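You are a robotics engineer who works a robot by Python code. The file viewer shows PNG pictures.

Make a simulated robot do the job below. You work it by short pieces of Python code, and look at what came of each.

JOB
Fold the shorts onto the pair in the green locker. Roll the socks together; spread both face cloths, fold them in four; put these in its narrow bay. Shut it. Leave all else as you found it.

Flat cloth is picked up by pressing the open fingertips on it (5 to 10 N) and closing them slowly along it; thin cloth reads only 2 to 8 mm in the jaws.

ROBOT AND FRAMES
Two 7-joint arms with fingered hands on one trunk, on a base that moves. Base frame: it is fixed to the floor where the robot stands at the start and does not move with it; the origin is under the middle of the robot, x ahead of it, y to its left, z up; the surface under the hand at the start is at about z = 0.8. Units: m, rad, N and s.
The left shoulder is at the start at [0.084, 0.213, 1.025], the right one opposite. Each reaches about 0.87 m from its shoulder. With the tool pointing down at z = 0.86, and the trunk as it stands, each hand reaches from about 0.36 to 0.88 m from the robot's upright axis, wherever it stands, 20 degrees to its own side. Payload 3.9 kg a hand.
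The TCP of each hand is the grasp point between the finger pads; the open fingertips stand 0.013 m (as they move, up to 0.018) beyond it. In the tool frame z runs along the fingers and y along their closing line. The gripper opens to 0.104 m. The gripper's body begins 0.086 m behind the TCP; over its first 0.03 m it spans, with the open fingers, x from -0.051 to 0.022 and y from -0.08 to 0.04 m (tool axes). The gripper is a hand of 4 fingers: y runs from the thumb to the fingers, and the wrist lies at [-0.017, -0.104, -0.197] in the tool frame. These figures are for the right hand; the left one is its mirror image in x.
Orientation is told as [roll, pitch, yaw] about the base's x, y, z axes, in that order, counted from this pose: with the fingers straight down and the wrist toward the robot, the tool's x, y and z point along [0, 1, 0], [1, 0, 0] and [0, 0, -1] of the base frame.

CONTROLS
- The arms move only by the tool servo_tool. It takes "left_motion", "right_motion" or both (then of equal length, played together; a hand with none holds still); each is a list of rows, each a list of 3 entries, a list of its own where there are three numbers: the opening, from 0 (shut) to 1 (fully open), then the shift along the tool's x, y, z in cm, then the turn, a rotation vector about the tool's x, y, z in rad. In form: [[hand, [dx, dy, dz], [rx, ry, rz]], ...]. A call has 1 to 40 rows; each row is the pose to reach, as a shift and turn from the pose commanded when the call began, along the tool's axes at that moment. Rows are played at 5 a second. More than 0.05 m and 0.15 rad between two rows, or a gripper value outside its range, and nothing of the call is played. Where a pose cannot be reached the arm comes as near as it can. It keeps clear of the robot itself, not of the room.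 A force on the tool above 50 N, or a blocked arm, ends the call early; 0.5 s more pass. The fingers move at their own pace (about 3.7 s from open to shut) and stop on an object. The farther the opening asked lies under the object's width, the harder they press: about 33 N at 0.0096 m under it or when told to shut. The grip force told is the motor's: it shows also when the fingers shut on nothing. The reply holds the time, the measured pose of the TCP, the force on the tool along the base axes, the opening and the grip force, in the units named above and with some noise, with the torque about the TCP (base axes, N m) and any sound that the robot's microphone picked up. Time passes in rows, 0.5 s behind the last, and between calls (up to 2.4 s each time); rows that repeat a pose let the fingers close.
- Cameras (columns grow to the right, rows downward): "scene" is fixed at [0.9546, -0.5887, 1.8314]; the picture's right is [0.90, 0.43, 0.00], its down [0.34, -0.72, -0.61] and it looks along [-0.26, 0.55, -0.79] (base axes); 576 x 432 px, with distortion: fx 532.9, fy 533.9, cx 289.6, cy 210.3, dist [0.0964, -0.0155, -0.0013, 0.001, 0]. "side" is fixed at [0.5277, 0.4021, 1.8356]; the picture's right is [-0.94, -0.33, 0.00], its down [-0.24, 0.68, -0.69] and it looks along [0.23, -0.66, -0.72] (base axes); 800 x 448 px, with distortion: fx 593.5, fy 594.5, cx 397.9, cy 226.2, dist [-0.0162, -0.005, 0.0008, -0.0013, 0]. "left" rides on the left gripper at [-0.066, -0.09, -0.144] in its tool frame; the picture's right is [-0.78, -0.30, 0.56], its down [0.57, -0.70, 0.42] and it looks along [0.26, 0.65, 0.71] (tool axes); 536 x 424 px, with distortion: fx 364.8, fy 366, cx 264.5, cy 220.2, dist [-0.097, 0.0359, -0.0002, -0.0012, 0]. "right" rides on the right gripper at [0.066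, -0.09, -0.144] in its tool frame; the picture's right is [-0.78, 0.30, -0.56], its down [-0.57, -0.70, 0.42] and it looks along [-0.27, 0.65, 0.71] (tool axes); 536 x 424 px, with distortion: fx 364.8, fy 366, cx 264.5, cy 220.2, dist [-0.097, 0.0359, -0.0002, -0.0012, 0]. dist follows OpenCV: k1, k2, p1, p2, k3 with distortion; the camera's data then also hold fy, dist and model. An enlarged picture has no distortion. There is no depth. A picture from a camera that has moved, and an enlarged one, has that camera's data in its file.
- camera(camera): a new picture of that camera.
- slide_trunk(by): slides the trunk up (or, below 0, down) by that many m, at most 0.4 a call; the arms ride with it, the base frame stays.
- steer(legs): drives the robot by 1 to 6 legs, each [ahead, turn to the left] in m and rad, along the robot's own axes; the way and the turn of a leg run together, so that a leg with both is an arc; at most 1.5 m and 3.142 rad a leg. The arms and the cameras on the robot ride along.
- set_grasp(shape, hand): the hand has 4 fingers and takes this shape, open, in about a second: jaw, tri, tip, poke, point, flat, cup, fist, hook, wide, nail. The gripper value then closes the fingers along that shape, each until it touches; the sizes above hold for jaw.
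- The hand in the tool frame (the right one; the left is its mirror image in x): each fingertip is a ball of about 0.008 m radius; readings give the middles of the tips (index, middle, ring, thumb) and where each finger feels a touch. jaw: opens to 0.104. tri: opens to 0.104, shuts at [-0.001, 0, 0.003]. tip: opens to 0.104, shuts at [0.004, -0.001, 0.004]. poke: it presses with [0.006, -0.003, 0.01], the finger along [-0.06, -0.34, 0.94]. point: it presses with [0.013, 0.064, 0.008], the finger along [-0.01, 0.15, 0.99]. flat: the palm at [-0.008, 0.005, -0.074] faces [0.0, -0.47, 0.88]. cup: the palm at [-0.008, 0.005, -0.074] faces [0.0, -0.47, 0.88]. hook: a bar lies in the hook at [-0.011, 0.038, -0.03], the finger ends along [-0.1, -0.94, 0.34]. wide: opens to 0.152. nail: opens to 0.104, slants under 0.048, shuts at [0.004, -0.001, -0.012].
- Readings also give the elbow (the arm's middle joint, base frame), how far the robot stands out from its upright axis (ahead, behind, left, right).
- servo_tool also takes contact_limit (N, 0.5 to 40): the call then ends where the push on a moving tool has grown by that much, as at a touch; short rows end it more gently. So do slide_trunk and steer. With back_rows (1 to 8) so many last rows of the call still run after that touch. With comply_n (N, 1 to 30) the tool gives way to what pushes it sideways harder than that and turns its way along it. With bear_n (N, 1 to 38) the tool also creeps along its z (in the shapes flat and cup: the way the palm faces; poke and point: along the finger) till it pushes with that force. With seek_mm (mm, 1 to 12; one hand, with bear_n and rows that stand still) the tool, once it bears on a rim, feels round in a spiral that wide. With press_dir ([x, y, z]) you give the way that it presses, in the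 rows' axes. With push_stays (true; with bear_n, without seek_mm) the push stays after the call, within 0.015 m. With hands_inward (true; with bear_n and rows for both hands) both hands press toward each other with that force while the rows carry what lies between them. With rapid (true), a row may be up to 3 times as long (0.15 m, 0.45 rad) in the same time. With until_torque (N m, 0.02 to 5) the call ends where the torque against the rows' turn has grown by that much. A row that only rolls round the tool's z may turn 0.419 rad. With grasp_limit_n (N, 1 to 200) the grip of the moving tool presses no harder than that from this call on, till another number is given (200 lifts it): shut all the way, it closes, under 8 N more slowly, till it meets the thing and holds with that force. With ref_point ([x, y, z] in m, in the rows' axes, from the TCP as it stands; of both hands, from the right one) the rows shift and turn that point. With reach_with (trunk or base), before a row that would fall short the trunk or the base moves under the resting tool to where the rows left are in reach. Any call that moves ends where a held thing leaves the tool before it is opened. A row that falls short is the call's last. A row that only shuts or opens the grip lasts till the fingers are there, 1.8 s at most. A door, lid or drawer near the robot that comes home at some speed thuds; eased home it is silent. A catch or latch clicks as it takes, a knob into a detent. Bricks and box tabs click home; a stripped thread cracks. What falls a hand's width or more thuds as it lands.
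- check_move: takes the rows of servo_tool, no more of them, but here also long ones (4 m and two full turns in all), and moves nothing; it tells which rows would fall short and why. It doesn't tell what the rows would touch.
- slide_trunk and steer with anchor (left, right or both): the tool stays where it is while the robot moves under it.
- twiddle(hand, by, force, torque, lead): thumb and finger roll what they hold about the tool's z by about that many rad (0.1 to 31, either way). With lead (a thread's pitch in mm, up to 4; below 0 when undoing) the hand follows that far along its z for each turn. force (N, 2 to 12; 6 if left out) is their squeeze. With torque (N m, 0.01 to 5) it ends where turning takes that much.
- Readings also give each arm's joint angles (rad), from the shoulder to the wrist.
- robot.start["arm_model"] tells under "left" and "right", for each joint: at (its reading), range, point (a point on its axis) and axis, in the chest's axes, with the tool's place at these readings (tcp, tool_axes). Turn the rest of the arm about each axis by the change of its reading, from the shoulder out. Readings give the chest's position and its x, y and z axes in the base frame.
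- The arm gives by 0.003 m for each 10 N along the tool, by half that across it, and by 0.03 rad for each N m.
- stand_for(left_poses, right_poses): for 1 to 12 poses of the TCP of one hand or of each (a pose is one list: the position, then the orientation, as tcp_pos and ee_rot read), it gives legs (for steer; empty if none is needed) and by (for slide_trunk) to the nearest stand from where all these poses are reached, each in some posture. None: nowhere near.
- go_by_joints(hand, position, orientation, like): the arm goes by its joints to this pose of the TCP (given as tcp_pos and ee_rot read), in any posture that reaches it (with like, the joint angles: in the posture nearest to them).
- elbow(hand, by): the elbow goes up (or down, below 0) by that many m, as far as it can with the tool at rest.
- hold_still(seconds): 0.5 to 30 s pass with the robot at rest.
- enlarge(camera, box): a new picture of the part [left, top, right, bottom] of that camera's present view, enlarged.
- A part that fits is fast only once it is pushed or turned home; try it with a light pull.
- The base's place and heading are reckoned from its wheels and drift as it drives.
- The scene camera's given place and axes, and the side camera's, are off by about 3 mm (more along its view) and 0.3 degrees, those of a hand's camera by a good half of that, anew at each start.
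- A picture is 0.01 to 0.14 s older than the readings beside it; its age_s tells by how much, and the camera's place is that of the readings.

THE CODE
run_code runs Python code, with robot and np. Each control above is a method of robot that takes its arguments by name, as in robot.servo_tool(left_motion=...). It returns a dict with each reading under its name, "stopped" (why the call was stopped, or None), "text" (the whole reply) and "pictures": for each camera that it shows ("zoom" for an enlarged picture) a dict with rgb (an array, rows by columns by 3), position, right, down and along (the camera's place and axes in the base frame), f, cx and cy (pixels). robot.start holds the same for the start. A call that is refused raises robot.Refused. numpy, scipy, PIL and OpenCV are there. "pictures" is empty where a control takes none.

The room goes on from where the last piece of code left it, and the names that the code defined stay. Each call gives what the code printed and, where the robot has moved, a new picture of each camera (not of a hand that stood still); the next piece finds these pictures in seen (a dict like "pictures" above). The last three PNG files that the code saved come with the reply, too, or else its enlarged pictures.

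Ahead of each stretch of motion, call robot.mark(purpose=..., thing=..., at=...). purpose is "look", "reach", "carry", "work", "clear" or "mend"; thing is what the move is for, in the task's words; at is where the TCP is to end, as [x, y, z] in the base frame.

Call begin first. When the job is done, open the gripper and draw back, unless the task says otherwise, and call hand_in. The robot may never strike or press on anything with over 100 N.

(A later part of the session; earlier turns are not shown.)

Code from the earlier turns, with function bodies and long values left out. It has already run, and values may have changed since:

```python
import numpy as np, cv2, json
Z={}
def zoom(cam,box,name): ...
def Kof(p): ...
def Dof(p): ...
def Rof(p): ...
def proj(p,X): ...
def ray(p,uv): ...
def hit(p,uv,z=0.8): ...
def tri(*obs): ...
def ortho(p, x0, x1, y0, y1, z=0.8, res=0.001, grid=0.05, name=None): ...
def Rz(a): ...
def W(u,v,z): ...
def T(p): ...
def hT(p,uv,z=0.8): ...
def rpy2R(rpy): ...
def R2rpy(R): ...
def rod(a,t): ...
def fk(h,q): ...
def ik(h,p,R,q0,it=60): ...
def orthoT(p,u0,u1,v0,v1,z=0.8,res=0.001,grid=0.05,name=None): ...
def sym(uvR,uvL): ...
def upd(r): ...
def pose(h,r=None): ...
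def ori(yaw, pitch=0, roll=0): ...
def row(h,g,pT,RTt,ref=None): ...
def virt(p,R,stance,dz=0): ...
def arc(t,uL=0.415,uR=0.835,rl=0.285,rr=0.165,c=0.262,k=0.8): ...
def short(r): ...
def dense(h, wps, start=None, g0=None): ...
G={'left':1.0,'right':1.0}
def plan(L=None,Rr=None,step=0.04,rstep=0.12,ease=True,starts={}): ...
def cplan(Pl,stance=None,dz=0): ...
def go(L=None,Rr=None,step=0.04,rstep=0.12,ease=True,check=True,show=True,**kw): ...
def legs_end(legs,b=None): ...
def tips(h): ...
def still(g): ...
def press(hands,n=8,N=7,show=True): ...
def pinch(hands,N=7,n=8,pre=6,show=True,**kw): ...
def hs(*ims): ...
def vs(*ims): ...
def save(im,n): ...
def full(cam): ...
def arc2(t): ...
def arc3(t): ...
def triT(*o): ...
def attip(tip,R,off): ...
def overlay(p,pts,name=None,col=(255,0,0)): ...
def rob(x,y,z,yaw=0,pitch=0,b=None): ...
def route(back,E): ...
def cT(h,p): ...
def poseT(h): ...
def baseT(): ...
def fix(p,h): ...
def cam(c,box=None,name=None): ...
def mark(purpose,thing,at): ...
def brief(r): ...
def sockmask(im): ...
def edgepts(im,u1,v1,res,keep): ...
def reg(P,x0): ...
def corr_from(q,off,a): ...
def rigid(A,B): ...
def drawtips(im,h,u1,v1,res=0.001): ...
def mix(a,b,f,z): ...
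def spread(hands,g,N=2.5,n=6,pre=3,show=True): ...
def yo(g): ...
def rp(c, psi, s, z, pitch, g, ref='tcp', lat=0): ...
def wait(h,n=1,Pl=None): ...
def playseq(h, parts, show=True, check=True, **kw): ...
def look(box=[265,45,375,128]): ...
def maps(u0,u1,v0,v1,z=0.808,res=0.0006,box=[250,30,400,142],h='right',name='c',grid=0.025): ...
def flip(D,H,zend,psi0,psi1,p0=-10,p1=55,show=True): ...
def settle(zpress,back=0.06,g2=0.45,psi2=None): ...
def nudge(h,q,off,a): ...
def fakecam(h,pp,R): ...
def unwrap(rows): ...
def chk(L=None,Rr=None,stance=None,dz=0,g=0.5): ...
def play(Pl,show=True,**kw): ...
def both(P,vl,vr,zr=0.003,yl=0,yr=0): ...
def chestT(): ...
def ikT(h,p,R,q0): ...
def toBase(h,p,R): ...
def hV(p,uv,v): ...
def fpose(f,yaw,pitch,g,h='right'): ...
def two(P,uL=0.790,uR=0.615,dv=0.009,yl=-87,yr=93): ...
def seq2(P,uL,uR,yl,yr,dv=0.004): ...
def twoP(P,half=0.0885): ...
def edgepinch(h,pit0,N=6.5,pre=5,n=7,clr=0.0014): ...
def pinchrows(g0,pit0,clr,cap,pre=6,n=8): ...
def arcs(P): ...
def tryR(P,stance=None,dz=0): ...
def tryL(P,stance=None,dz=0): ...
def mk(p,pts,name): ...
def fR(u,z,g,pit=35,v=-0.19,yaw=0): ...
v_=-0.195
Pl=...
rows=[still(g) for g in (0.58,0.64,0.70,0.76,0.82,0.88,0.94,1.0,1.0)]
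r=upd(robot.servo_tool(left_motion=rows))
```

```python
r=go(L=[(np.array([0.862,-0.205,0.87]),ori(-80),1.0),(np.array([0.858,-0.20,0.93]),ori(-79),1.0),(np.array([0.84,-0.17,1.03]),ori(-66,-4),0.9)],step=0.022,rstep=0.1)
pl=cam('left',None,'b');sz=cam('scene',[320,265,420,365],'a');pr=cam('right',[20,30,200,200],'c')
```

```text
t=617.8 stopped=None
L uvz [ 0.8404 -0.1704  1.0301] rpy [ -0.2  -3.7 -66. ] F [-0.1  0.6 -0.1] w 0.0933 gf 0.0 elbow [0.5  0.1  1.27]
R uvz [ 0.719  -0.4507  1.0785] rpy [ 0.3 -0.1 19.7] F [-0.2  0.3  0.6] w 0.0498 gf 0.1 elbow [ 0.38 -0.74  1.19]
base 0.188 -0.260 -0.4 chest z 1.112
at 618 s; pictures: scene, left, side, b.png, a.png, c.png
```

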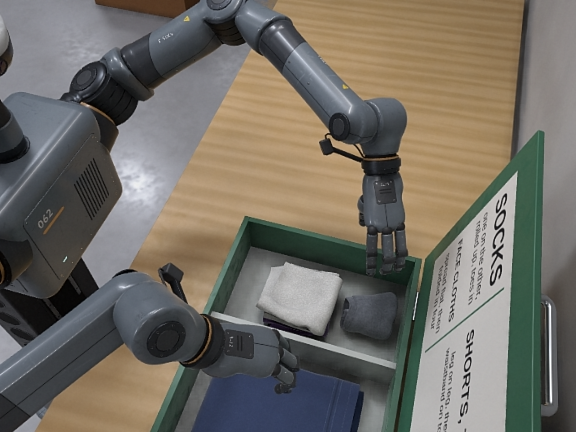

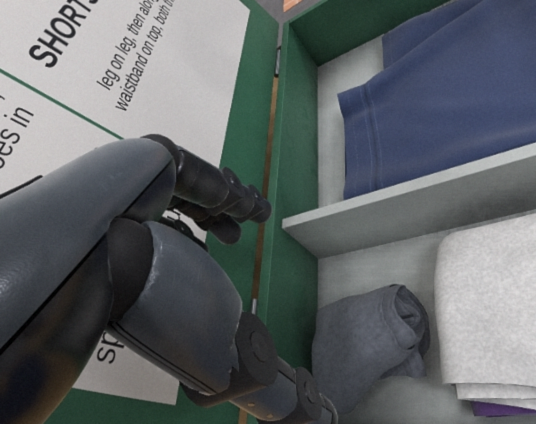

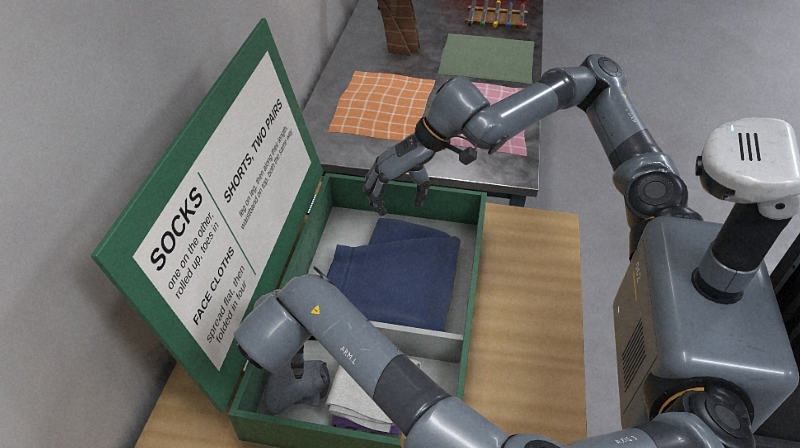

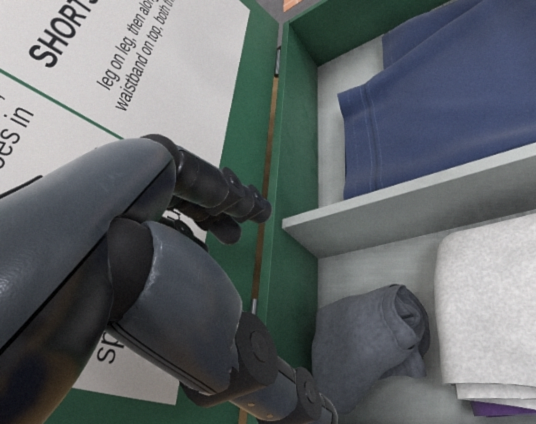

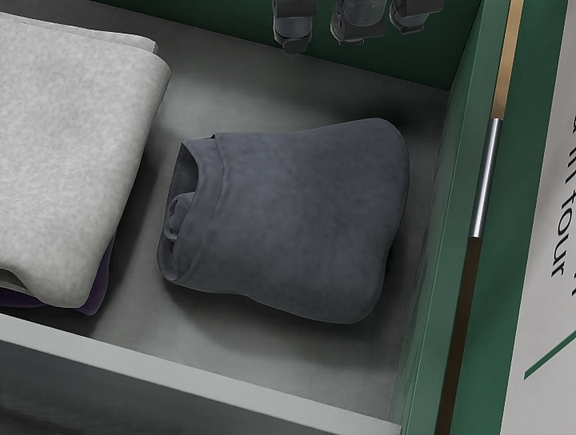

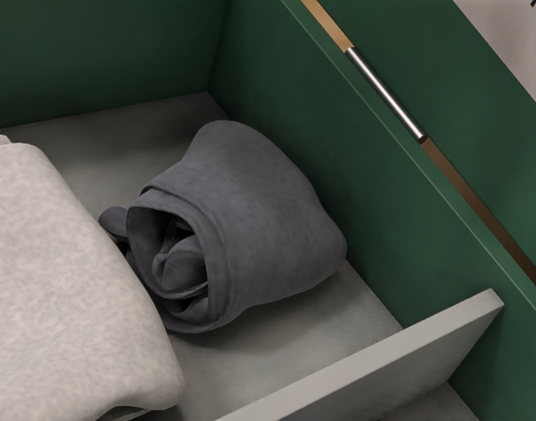

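```python
sd=cam('side',[290,185,490,345],'a');sz=cam('scene',[500,275,576,432],'b');sc=cam('scene');s0=cam('side')
s2=cam('side',[80,10,330,290],'c')
print('top-left inner corner',triT((sc,(538,132)),(s0,(101,268))),'outer',triT((sc,(544,131)),(s0,(91,256))))
```

```text
top-left inner corner (array([ 1.0326, -0.0764,  1.2741]), array([0.0043, 0.0043])) outer (array([ 1.0405, -0.0829,  1.286 ]), array([0.0003, 0.0003]))
at 618 s; pictures: a.png, b.png, c.png
```

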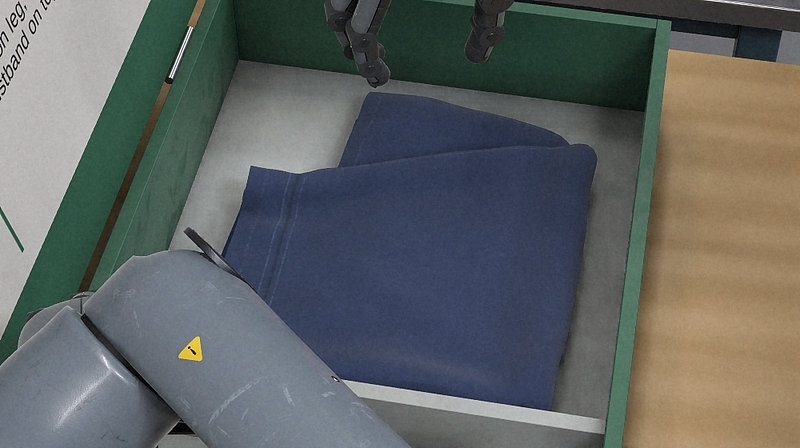

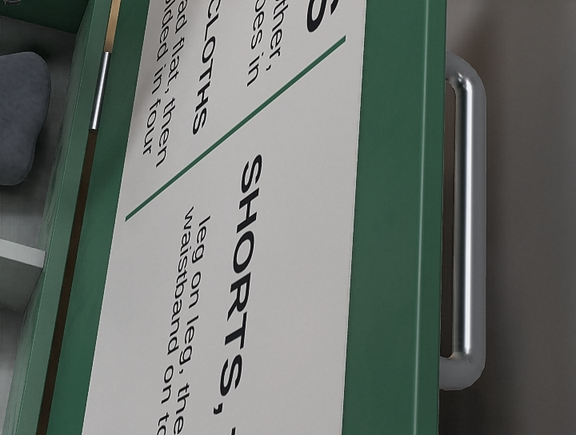

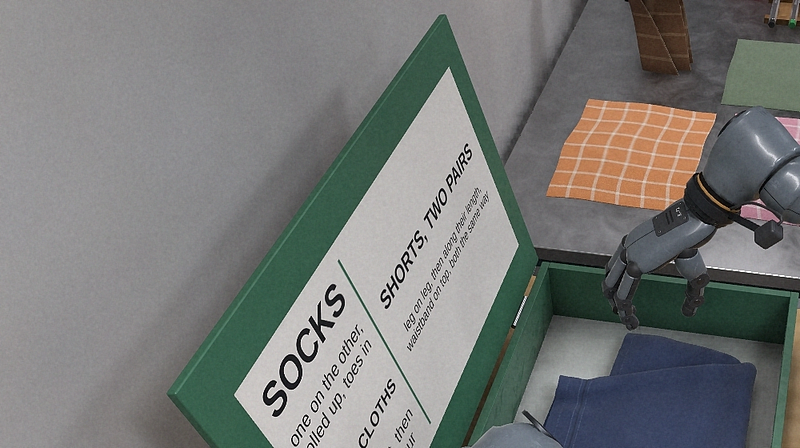

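```python
z1=cam('scene',[398,275,448,335],'a');z2=cam('side',[225,330,285,385],'b');z3=cam('side',[290,170,350,225],'c')
```

```text
at 618 s; pictures: a.png, b.png, c.png
```

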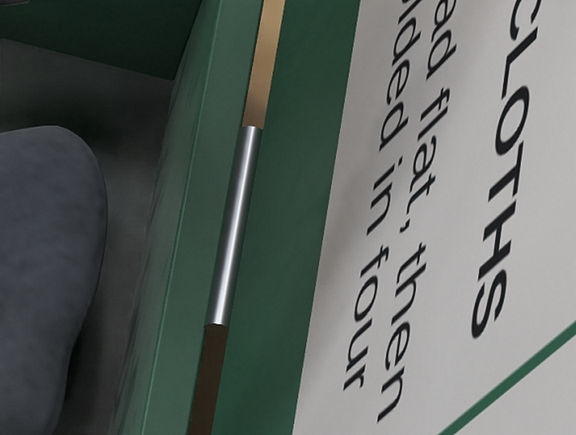

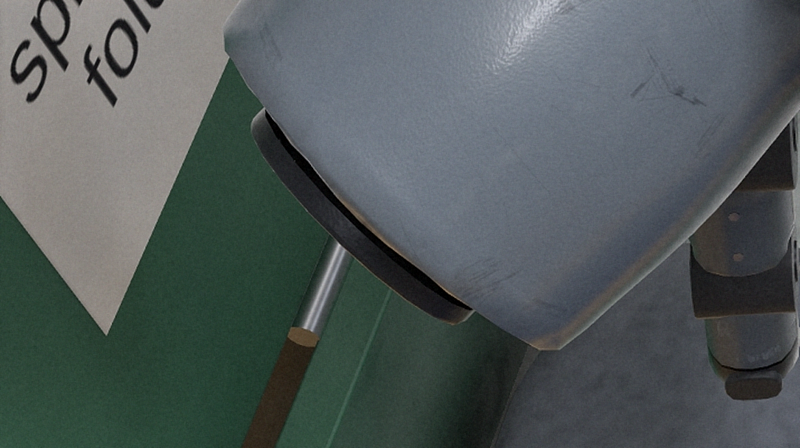

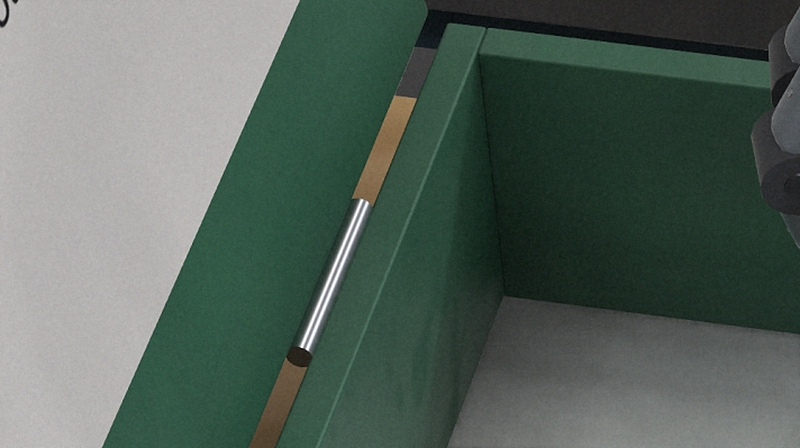

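```python
hp=triT((Z['a'],(254,130)),(Z['b'],(303,337)));print(hp)
print('right pin',hT(Z['c'],(299,356),hp[0][2]),hT(Z['c'],(362,204),hp[0][2]))
H=np.array([hp[0][0],hp[0][2]])
sc=cam('scene');s0=cam('side');zc=cam('side',[80,235,130,285],'a');zs=cam('scene',[520,120,560,160],'b');zr=cam('side',[245,8,285,48],'c')
```

```text
(array([ 0.9488, -0.1632,  0.9053]), array([0., 0.]))
right pin [ 0.9493 -0.5629  0.9053] [ 0.9492 -0.6244  0.9053]
at 618 s; pictures: a.png, b.png, c.png
```

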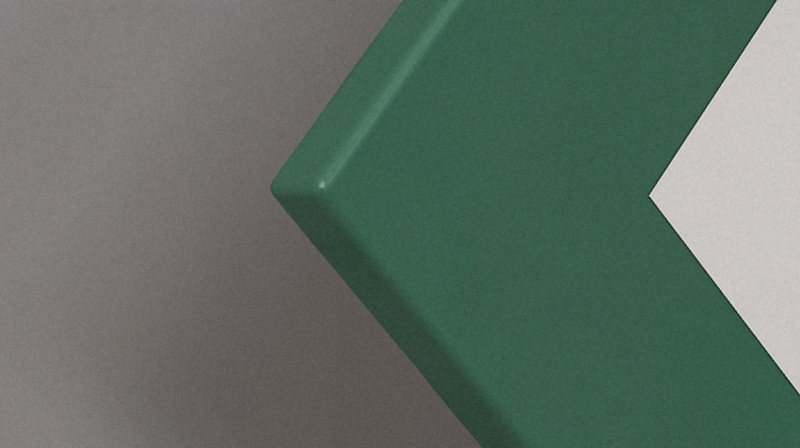

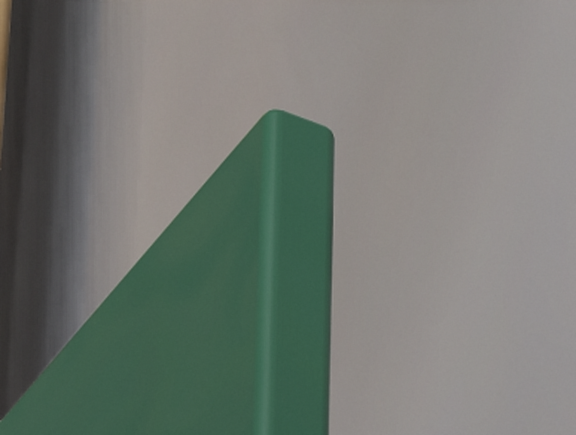

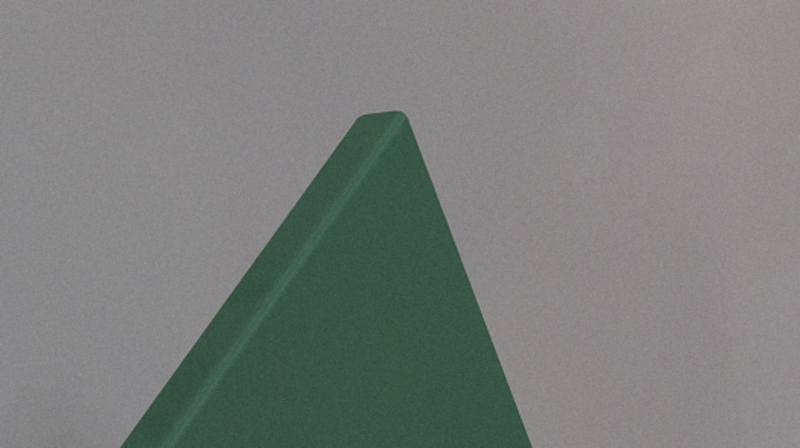

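```python
ti=triT((Z['a'],(323,186)),(Z['b'],(271,110)))[0];to=triT((Z['a'],(271,187)),(Z['b'],(333,131)))[0];print(ti,to)
H=np.array([0.949,0.9053])
def lidp(th,r,m,v):
    t=np.radians(th);e=np.array([-np.cos(t),np.sin(t)]);n=np.array([np.sin(t),np.cos(t)]);q=H+r*e+m*n
    return np.array([q[0],v,q[1]])
d=ti[[0,2]]-H;th0=np.degrees(np.arctan2(d[1],-d[0]));print('angle',th0,'len',np.linalg.norm(d))
# handle on the scene ray
zb=cam('scene',[500,275,576,432])
for rr in (0.33,0.345,0.36):
    c=T(zb['position']);a=hT(zb,(469,215),0.8);t=np.radians(th0);e=np.array([-np.cos(t),0,np.sin(t)]);n=np.array([np.sin(t),0,np.cos(t)]);H3=np.array([H[0],0,H[1]])
    s=(rr-(c-H3)@e)/((a-c)@e);q=c+s*(a-c);print(rr,np.round(q,3),'m',round((q-H3)@n,4))
def PL1(v,yaw=0,roll=0,end=60):
    P=[(np.array([0.86,v,1.2]),ori(-35,-20)),(np.array([0.97,v,1.36]),ori(yaw,-22,roll)),(lidp(th0,0.372,0.005,v),ori(yaw,-22,roll))]
    for th,p in ((90,-22),(75,-24),(end,-27)):P.append((lidp(th,0.372,0.005,v),ori(yaw,p,roll)))
    return P
for dz in (0,0.1,0.2,0.3):
    r=chk(PL1(-0.16),None,stance=baseT(),dz=dz)
    PR=[(np.array([0.72,-0.45,1.3]),ori(10,5)),(lidp(60,0.345,0.045,-0.395)+[0.01,0,0.05],ori(0,14))]+[(lidp(th,0.345,0.045,-0.395),ori(0,p)) for th,p in ((60,14),(40,10),(20,6),(0,3))]
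    r2=chk(None,PR,stance=baseT(),dz=dz)
    print(dz,'|',short(r),'|',short(r2))
```

```text
[ 1.033  -0.0837  1.2869] [ 1.0414 -0.0835  1.2852]
angle 102.41153504943682 len 0.39077314340645525
0.33 [ 1.076 -0.385  1.215] m 0.0579
0.345 [ 1.07  -0.394  1.232] m 0.0485
0.36 [ 1.065 -0.403  1.248] m 0.039
0 | L:row 3 (row 3: the arm is stretched; short by 0.037 m and 0.0 rad; another posture of the arm reaches the last  | R:row 6 (row 6: joint 4, 6 at its end (1 is at the shoulder); short by 0.091 m and 0.035 rad; another posture of
0.1 |  | 
0.2 |  | 
0.3 |  |
at 618 s; pictures: scene, side, 1012_zoom.png
```

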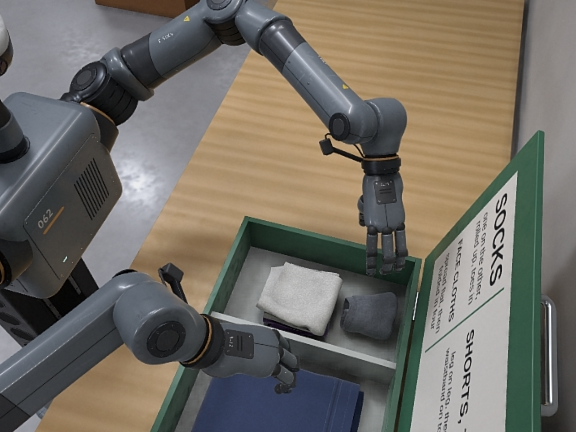

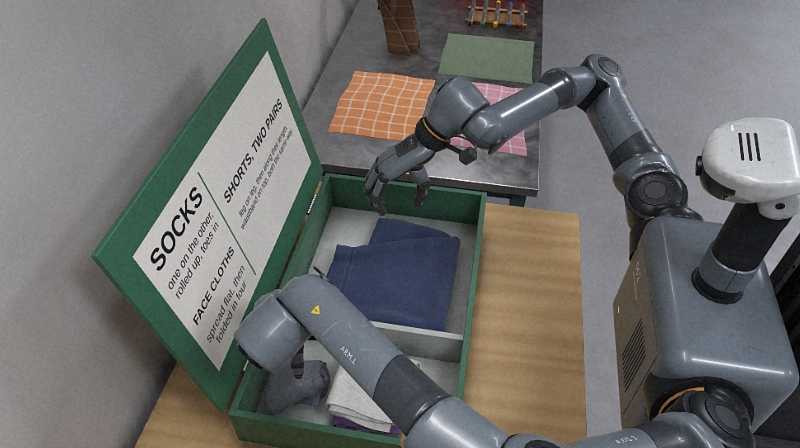

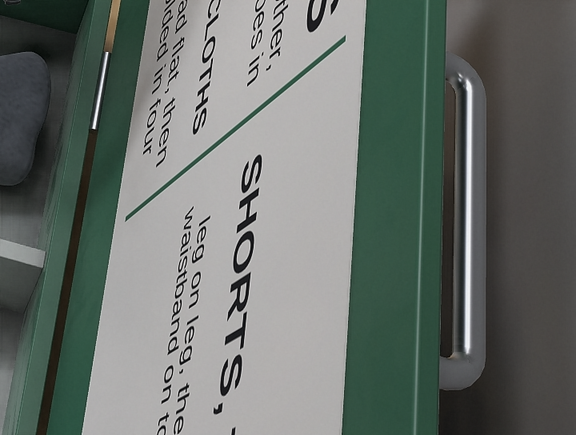

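```python
vL=-0.16;pc=lidp(th0,0.365,0.0045,vL);print(pc)
mark('reach','lid of the locker, top edge',pc)
r=upd(robot.slide_trunk(by=0.2));brief(r)
r=go(L=[(np.array([0.885,-0.165,1.30]),ori(-38,-12),0.7),(np.array([0.975,vL,1.345]),ori(-10,-20),0.5),(np.array([1.03,vL,1.335]),ori(0,-22),0.5),(pc+[0.006,0,0.04],ori(0,-22),0.5)],
     Rr=[(np.array([0.71,-0.44,1.31]),ori(15,3),0.45),(np.array([0.70,-0.425,1.345]),ori(8,7),0.4),(np.array([0.70,-0.415,1.36]),ori(3,10),0.35),(np.array([0.70,-0.413,1.362]),ori(2,10),0.35)],step=0.03,rstep=0.11)
sz=cam('scene',[430,60,576,260],'a');sd=cam('side',[60,100,330,330],'b');print(np.round(tips('left'),3))
```

```text
[ 1.0318 -0.16    1.2608]
t=620.5 stopped=None
L uvz [ 0.8405 -0.1702  1.2289] rpy [ -0.2  -3.8 -66. ] F [-0.4  0.7  0.4] w 0.0933 gf 0.0 elbow [0.5  0.1  1.47]
R uvz [ 0.7187 -0.4511  1.2773] rpy [ 0.2  0.  19.7] F [-0.2  0.4  0.4] w 0.0498 gf 0.0 elbow [ 0.38 -0.74  1.39]
base 0.188 -0.260 -0.4 chest z 1.313
t=623.8 stopped=None
L uvz [ 1.0383 -0.1593  1.3022] rpy [  0.3 -22.2   0. ] F [-0.4  1.3 -0.2] w 0.0516 gf 0.0 elbow [ 0.54 -0.03  1.48]
R uvz [ 0.6999 -0.4133  1.363 ] rpy [-0.   9.8  2.4] F [-0.3  0.3  0.8] w 0.0369 gf 0.0 elbow [ 0.44 -0.69  1.42]
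base 0.188 -0.260 -0.4 chest z 1.313
[[ 1.072 -0.169  1.311]
 [ 1.071 -0.148  1.312]
 [ 1.07  -0.128  1.315]
 [ 1.007 -0.16   1.286]]
at 624 s; pictures: scene, right, left, side, a.png, b.png
```

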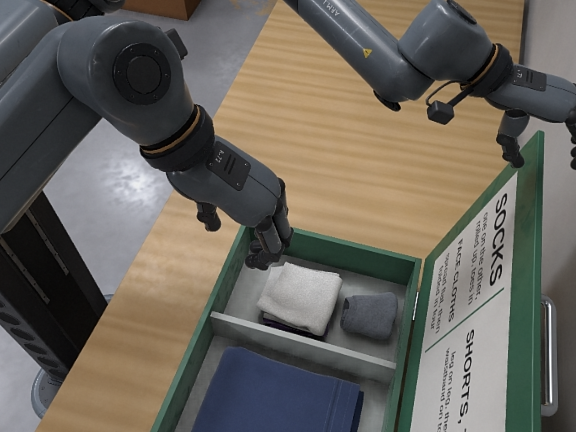

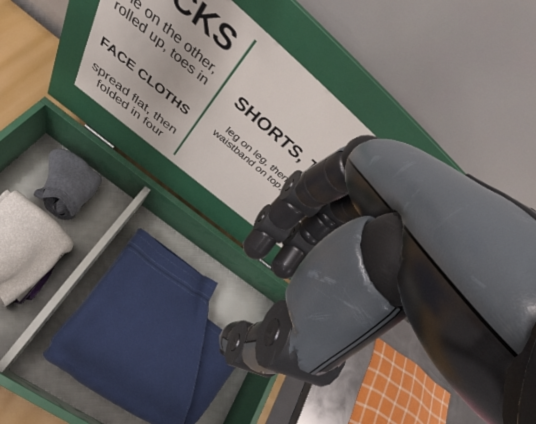

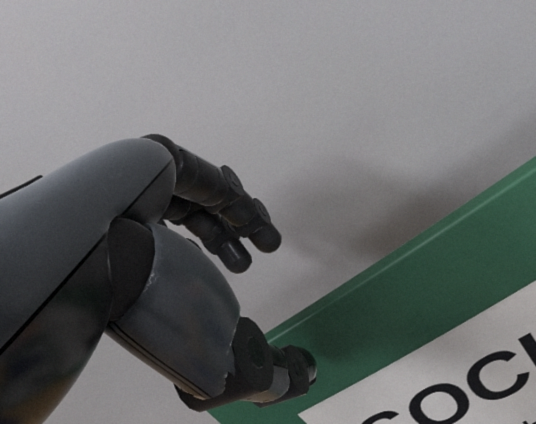

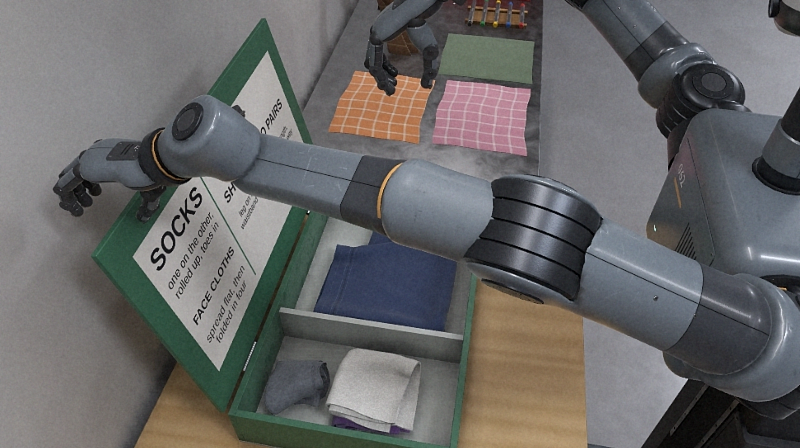

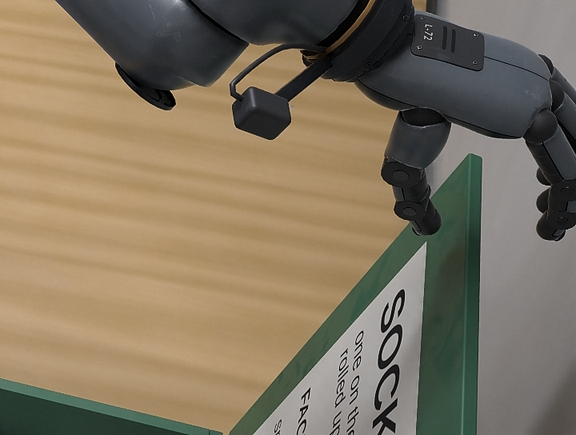

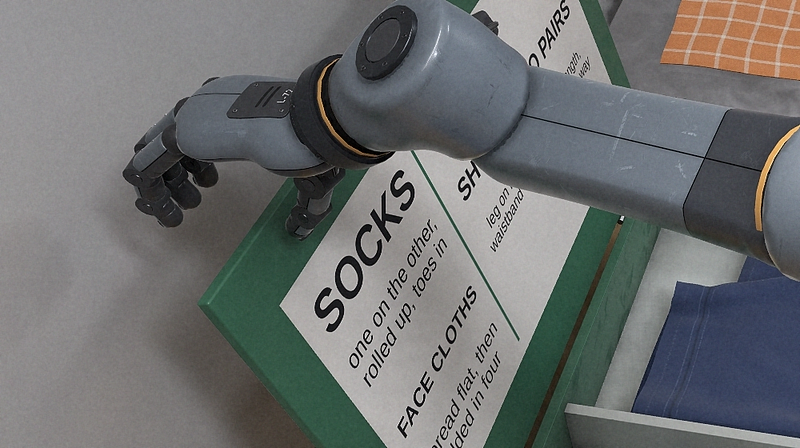

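```python
r=go(L=[(pc+[0.002,0,0.015],ori(0,-22),0.42),(pc,ori(0,-22),0.33)],step=0.012,show=False)
if not r['stopped']:
    r=upd(robot.servo_tool(left_motion=[still(g) for g in (0.25,0.17,0.09,0,0,0)],grasp_limit_n=10));G['left']=0.0;brief(r)
    print([l for l in r['text'].split('\n') if 'left_touch' in l])
sz=cam('scene',[470,80,576,200],'a')
```

```text
t=627.8 stopped=None
L uvz [ 1.0308 -0.1609  1.2605] rpy [ -0.4 -21.6   0.2] F [-0.   1.1  0.1] w 0.0150 gf 9.7 elbow [ 0.54 -0.    1.46]
R uvz [ 0.6998 -0.4136  1.3631] rpy [-0.   9.8  2.4] F [-0.1  0.7  0.3] w 0.0369 gf 0.0 elbow [ 0.45 -0.69  1.42]
base 0.188 -0.260 -0.4 chest z 1.312
left_touch: [[-0.0102, 0.0179, -0.0167], [0.0114, 0.008, -0.0009], [0.0306, 0.0092, -0.0025], [-0.0007, -0.0089, 0.0064]]
['left_touch: [[-0.0102, 0.0179, -0.0167], [0.0114, 0.008, -0.0009], [0.0306, 0.0092, -0.0025], [-0.0007, -0.0089, 0.0064]]']
at 628 s; pictures: scene, left, side, a.png
```

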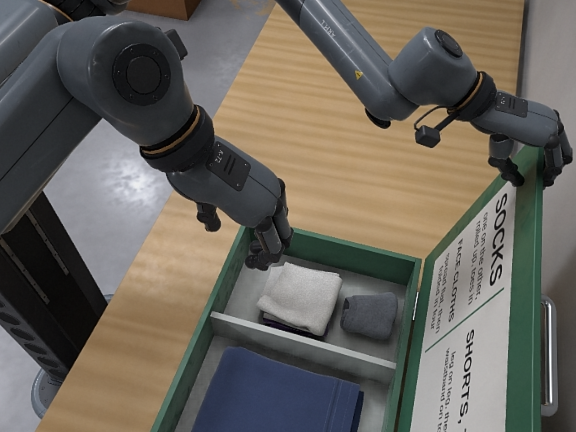

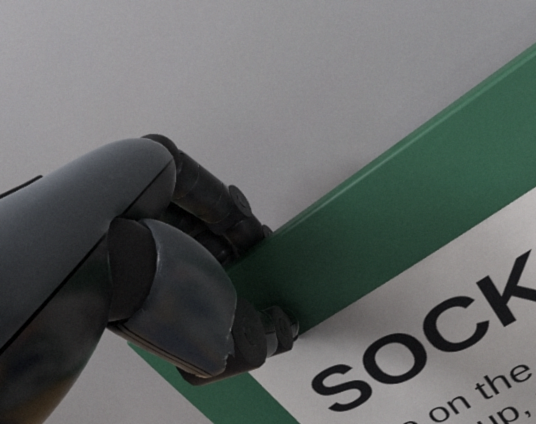

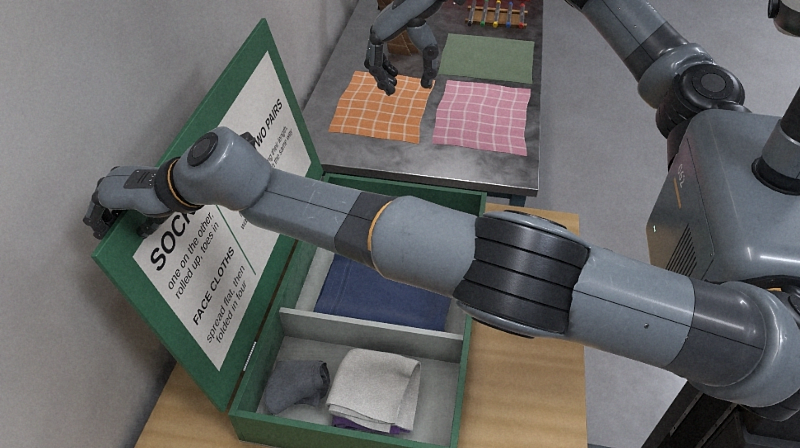

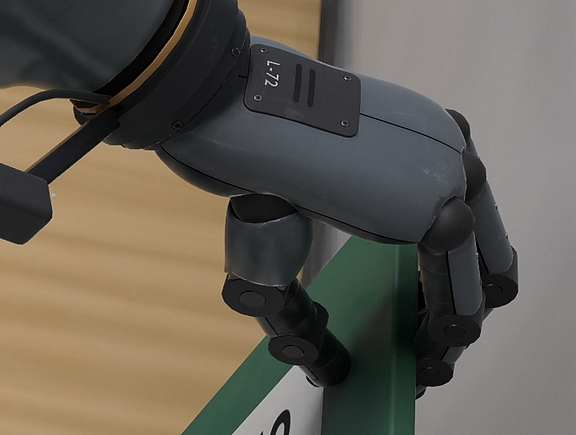

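```python
mark('work','shut the lid',lidp(60,0.365,0.0045,vL))
def pitL(th): return float(np.interp(th,[60,75,90,103],[-24,-22,-21,-22]))
Pl={'left':[(lidp(th,0.365,0.0045,vL),ori(0,pitL(th)),0) for th in (101.6,100,97.7,95,92,89,86,83.5,82)]}
c=cplan(Pl);print(c)
if not c:r=play(Pl)
print([l for l in r['text'].split('\n') if 'left_touch' in l or 'sound' in l or 'heard' in l])
```

```text
t=630.1 stopped=None
L uvz [ 0.9032 -0.1601  1.268 ] rpy [  0.3 -21.7  -0.3] F [-0.2 -0.9  0.8] w 0.0111 gf 9.8 elbow [0.48 0.08 1.5 ]
R uvz [ 0.6997 -0.4137  1.3633] rpy [-0.   9.8  2.5] F [0.1 0.6 0.4] w 0.0369 gf 0.0 elbow [ 0.45 -0.69  1.42]
base 0.188 -0.260 -0.4 chest z 1.312
left_touch: [[-0.0089, 0.0052, 0.002], [0.0114, 0.0056, 0.0005], [0.0299, 0.0057, -0.0011], [-0.0014, -0.0047, 0.0036]]
['left_touch: [[-0.0089, 0.0052, 0.002], [0.0114, 0.0056, 0.0005], [0.0299, 0.0057, -0.0011], [-0.0014, -0.0047, 0.0036]]']
at 630 s; pictures: scene, left, side
```

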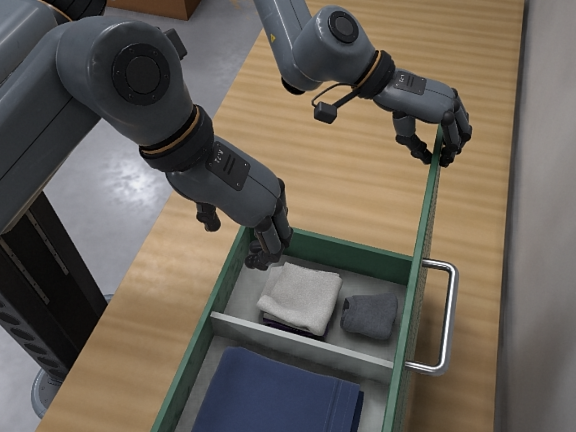

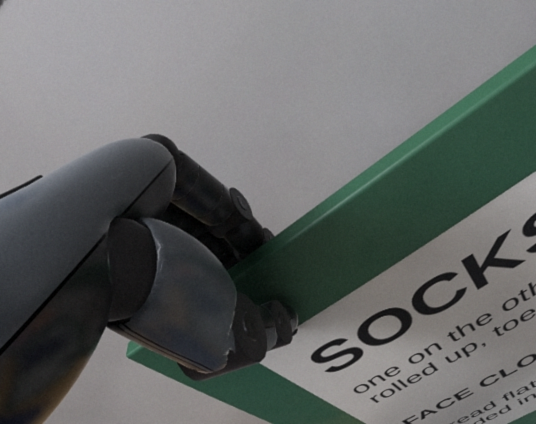

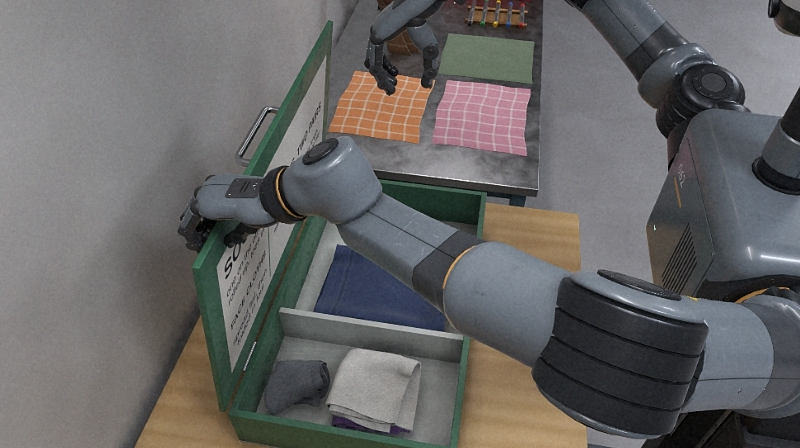

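```python
za=cam('scene',[395,245,475,390],'a');zb=cam('side',[225,95,295,178],'b');print(za['rgb'].shape,zb['rgb'].shape)
```

```text
(435, 576, 3) (448, 800, 3)
at 630 s; pictures: a.png, b.png
```

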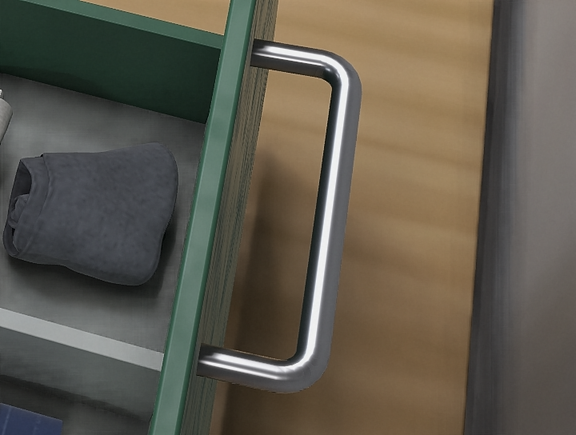

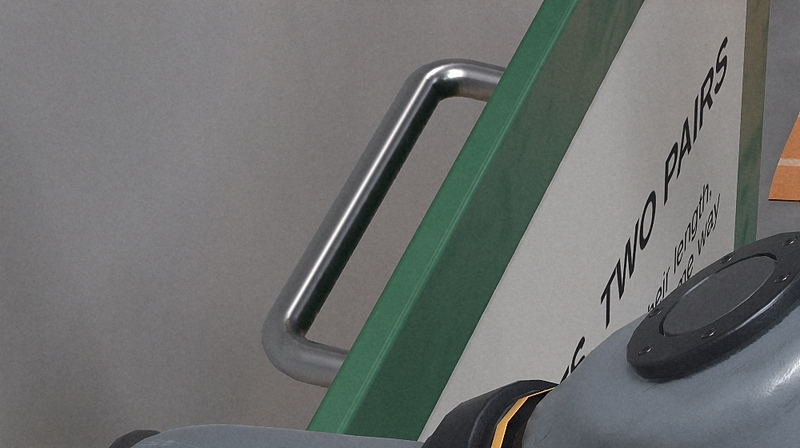

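```python
A=triT((Z['a'],(348,62)),(Z['b'],(270,360)));B=triT((Z['a'],(312,378)),(Z['b'],(430,74)));print(A,B)
q=(A[0]+B[0])/2;t=np.radians(82);d=q[[0,2]]-H;rH=d@[-np.cos(t),np.sin(t)];mH=d@[np.sin(t),np.cos(t)];vH=q[1];print(rH,mH,vH)
def gpose(th,pit,deep=0.004,back=0.0):
    R=ori(0,pit);return lidp(th,rH,mH,vH)+R@np.array([0,0,deep-back]),R
PR=[gpose(58,16,back=0.06),gpose(58,16)]+[gpose(th,p) for th,p in ((45,13),(30,9),(15,5),(0,2))]
print(short(chk(None,PR)))
PLx=[(lidp(th,0.365,0.0045,vL),ori(0,-25)) for th in (70,58)]+[(lidp(58,0.42,0.0045,vL),ori(-5,-25)),(lidp(58,0.44,0.0045,vL)+[0,0.12,0],ori(-25,-15))]
print(short(chk(PLx,None)))
```

```text
(array([ 0.9518, -0.3219,  1.2525]), array([0., 0.])) (array([ 0.9537, -0.4626,  1.2525]), array([0., 0.]))
0.34329466268594294 0.052027082834694434 -0.3922241636784767
at 630 s; pictures: scene, side
```

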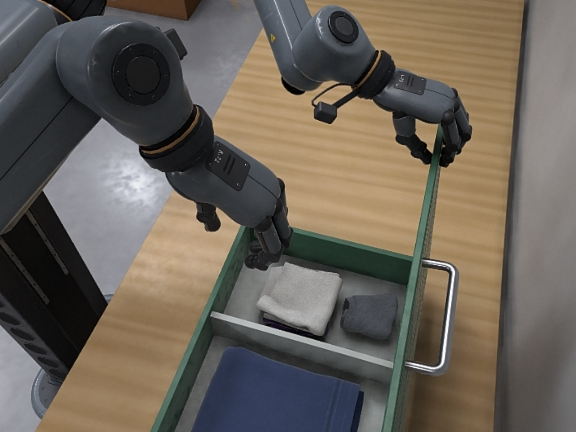

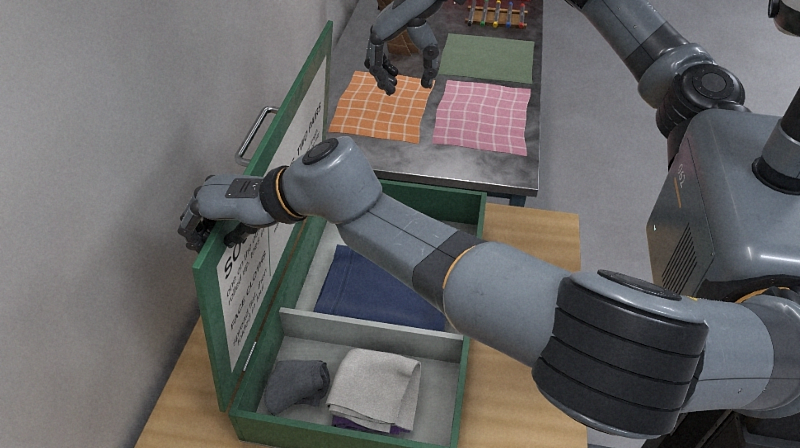

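```python
ths=[81,79,76.5,73.5,70.5,67.5,64.5,62,60,58.6,58]
p0,R0_=poseT('right');p1=np.array([0.815,vH+0.005,1.335])
Pl={'left':[(lidp(th,0.365,0.0045,vL),ori(0,pitL(th)),0) for th in ths],'right':[]}
for i in range(len(ths)):
    s=(i+1)/len(ths);s=s*s*(3-2*s);Pl['right'].append((p0+(p1-p0)*s+[0,0,0.012*np.sin(np.pi*s)],ori(2.5*(1-s),10+6*s),0.35))
c=cplan(Pl);print(c)
if not c:
    r=play(Pl)
    if not r['stopped']:
        mark('reach','handle of the lid',gpose(58,16)[0])
        p,R=gpose(58,16,back=0.035);r=go(Rr=[(p+[0,0.005,0],R,0.33)],step=0.02)
za=cam('scene',[250,230,400,400],'a');zb=cam('side',[290,60,430,180],'b')
```

```text
t=633.5 stopped=None
L uvz [ 0.7568 -0.1608  1.2166] rpy [  0.1 -24.2   0. ] F [-3.8 -1.   1.7] w 0.0072 gf 10.3 elbow [0.44 0.15 1.49]
R uvz [ 0.8153 -0.3866  1.3348] rpy [ 0.  16.  -0.3] F [-0.1  0.2  0.6] w 0.0369 gf 0.1 elbow [ 0.52 -0.61  1.41]
base 0.188 -0.260 -0.4 chest z 1.312
left_touch: [[-0.0075, 0.0043, 0.0039], [0.0112, 0.0046, 0.0038], [0.0302, 0.0043, 0.0013], [-0.0002, -0.0062, 0.002]]
t=635.3 stopped=None
L uvz [ 0.7566 -0.1608  1.2164] rpy [  0.1 -24.2   0. ] F [-4.  -0.4  1.5] w 0.0072 gf 10.0 elbow [0.44 0.15 1.49]
R uvz [ 0.8199 -0.3879  1.2532] rpy [ 0.1 16.  -0.2] F [-0.2  0.5  0.7] w 0.0354 gf 0.0 elbow [ 0.52 -0.63  1.38]
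base 0.188 -0.260 -0.4 chest z 1.313
left_touch: [[-0.0079, 0.004, 0.0043], [0.0114, 0.0043, 0.0043], [0.0294, 0.0037, 0.0015], [0.0001, -0.0052, 0.0015]]
at 635 s; pictures: scene, right, left, side, a.png, b.png
```

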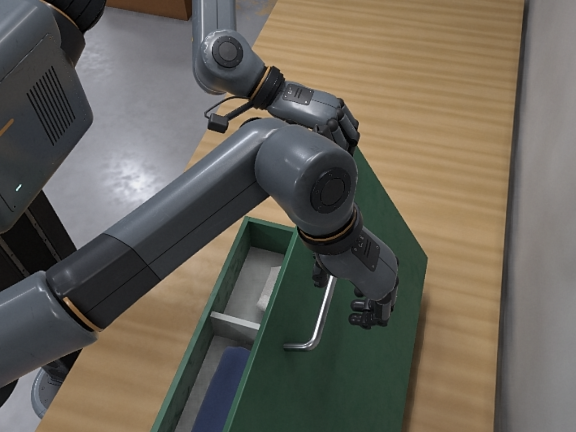

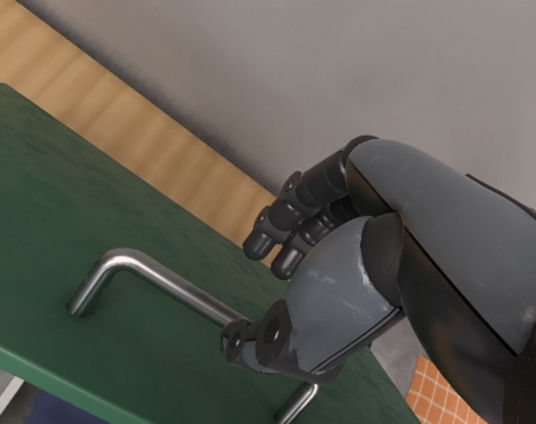

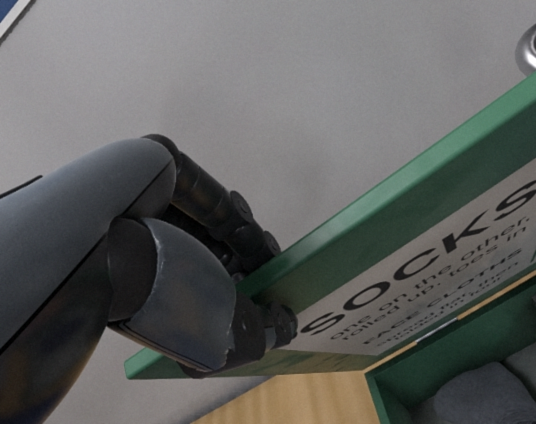

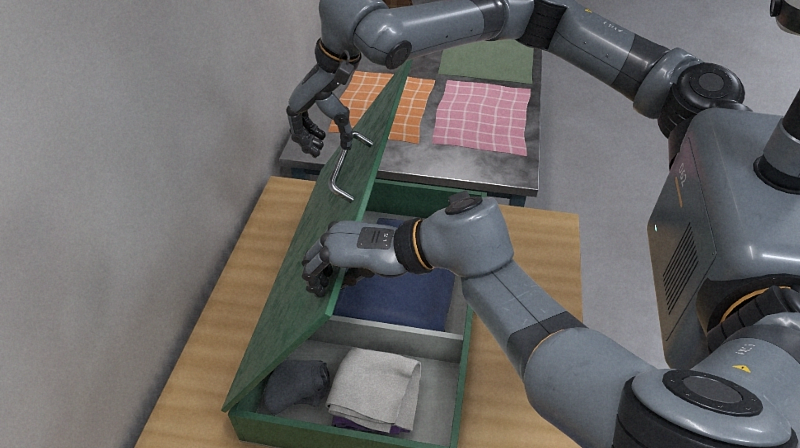

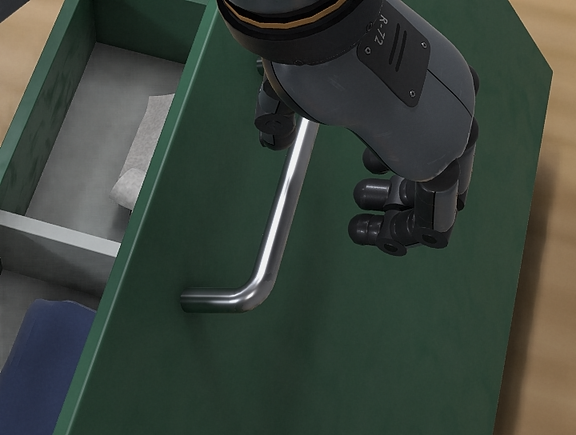

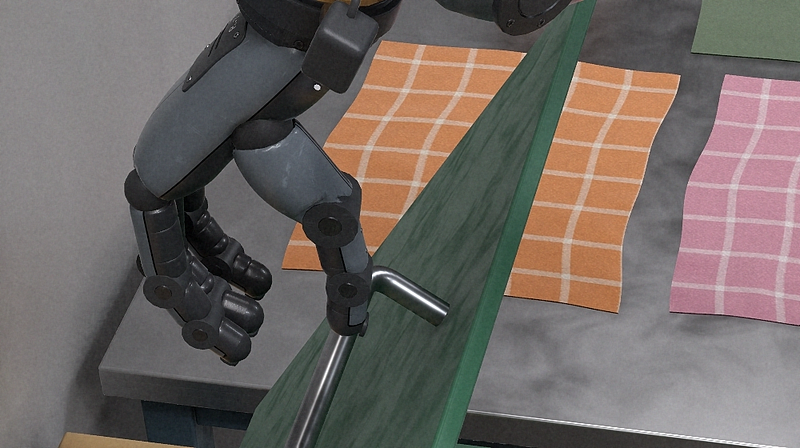

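```python
za,zb=Z['a'],Z['b'];pr=cam('right');s0=cam('side')
bar=triT((za,(258,303)),(zb,(368,270)));print('bar right corner',bar,'planned',lidp(58,rH,mH,vH))
print('ring tip',triT((za,(364,231)),(zb,(254,280))),'middle',triT((za,(370,194)),(zb,(243,314))));print(np.round(tips('right'),4))
p,R=poseT('right')
for uv in [(165,278),(210,306)]:
    a=hT(pr,uv,bar[0][2]+0.002);print(np.round(a,4),np.round(R.T@(a-p),4))
```

```text
bar right corner (array([ 0.8077, -0.4653,  1.2212]), array([0.0002, 0.0002])) planned [ 0.8112 -0.3922  1.224 ]
ring tip (array([ 0.8477, -0.4249,  1.2403]), array([0.0002, 0.0002])) middle (array([ 0.8466, -0.4039,  1.2379]), array([0.0005, 0.0005]))
[[ 0.8426 -0.3788  1.2424]
 [ 0.8426 -0.3987  1.2424]
 [ 0.8437 -0.4203  1.246 ]
 [ 0.7937 -0.388   1.2577]]
[ 0.8073 -0.3497  1.2232] [ 0.0381 -0.004   0.0325]
[ 0.8073 -0.3786  1.2232] [ 0.0092 -0.0039  0.0324]
at 635 s; pictures: none, as the robot has not moved
```

```python
barT=np.array([0.8055,-0.386,1.2255]);R=ori(0,16)
r=go(Rr=[(barT+R@[0,0,-0.012],R,0.31),(barT+R@[0,0,0.003],R,0.28)],step=0.01,show=False)
if not r['stopped']:
    r=upd(robot.servo_tool(right_motion=[still(g) for g in (0.2,0.12,0.04,0,0,0)],grasp_limit_n=20));G['right']=0.0;brief(r)
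    print([l for l in r['text'].split('\n') if 'right_touch' in l or 'right_fingertips' in l])
za=cam('scene',[270,250,390,380],'a');zb=cam('side',[290,90,410,200],'b')
```

```text
t=639.9 stopped=None
L uvz [ 0.7577 -0.1605  1.2171] rpy [  0.1 -24.3  -0. ] F [-1.9 -1.1  1.6] w 0.0075 gf 10.1 elbow [0.44 0.15 1.49]
R uvz [ 0.8038 -0.3855  1.2213] rpy [ 0.1 16.   0.5] F [-3.6  0.7  0.8] w 0.0069 gf 20.8 elbow [ 0.51 -0.64  1.36]
base 0.188 -0.260 -0.4 chest z 1.313
left_touch: [[-0.0072, 0.0046, 0.0035], [0.0108, 0.0043, 0.0039], [0.0302, 0.004, 0.0009], [-0.0001, -0.006, 0.0007]]
right_touch: [[0.0077, 0.0037, -0.0018], [-0.0107, 0.0036, -0.0011], [-0.0299, 0.0046, -0.0034], [-0.0002, -0.0061, -0.0027]]
['right_fingertips: [[0.0076, 0.0065, 0.0033], [-0.0103, 0.0074, 0.0025], [-0.0293, 0.0105, 0.0003], [0.0002, -0.0096, 0.0025]]', 'right_touch: [[0.0077, 0.0037, -0.0018], [-0.0107, 0.0036, -0.0011], [-0.0299, 0.0046, -0.0034], [-0.0002, -0.0061, -0.0027]]']
at 640 s; pictures: scene, right, side, a.png, b.png
```

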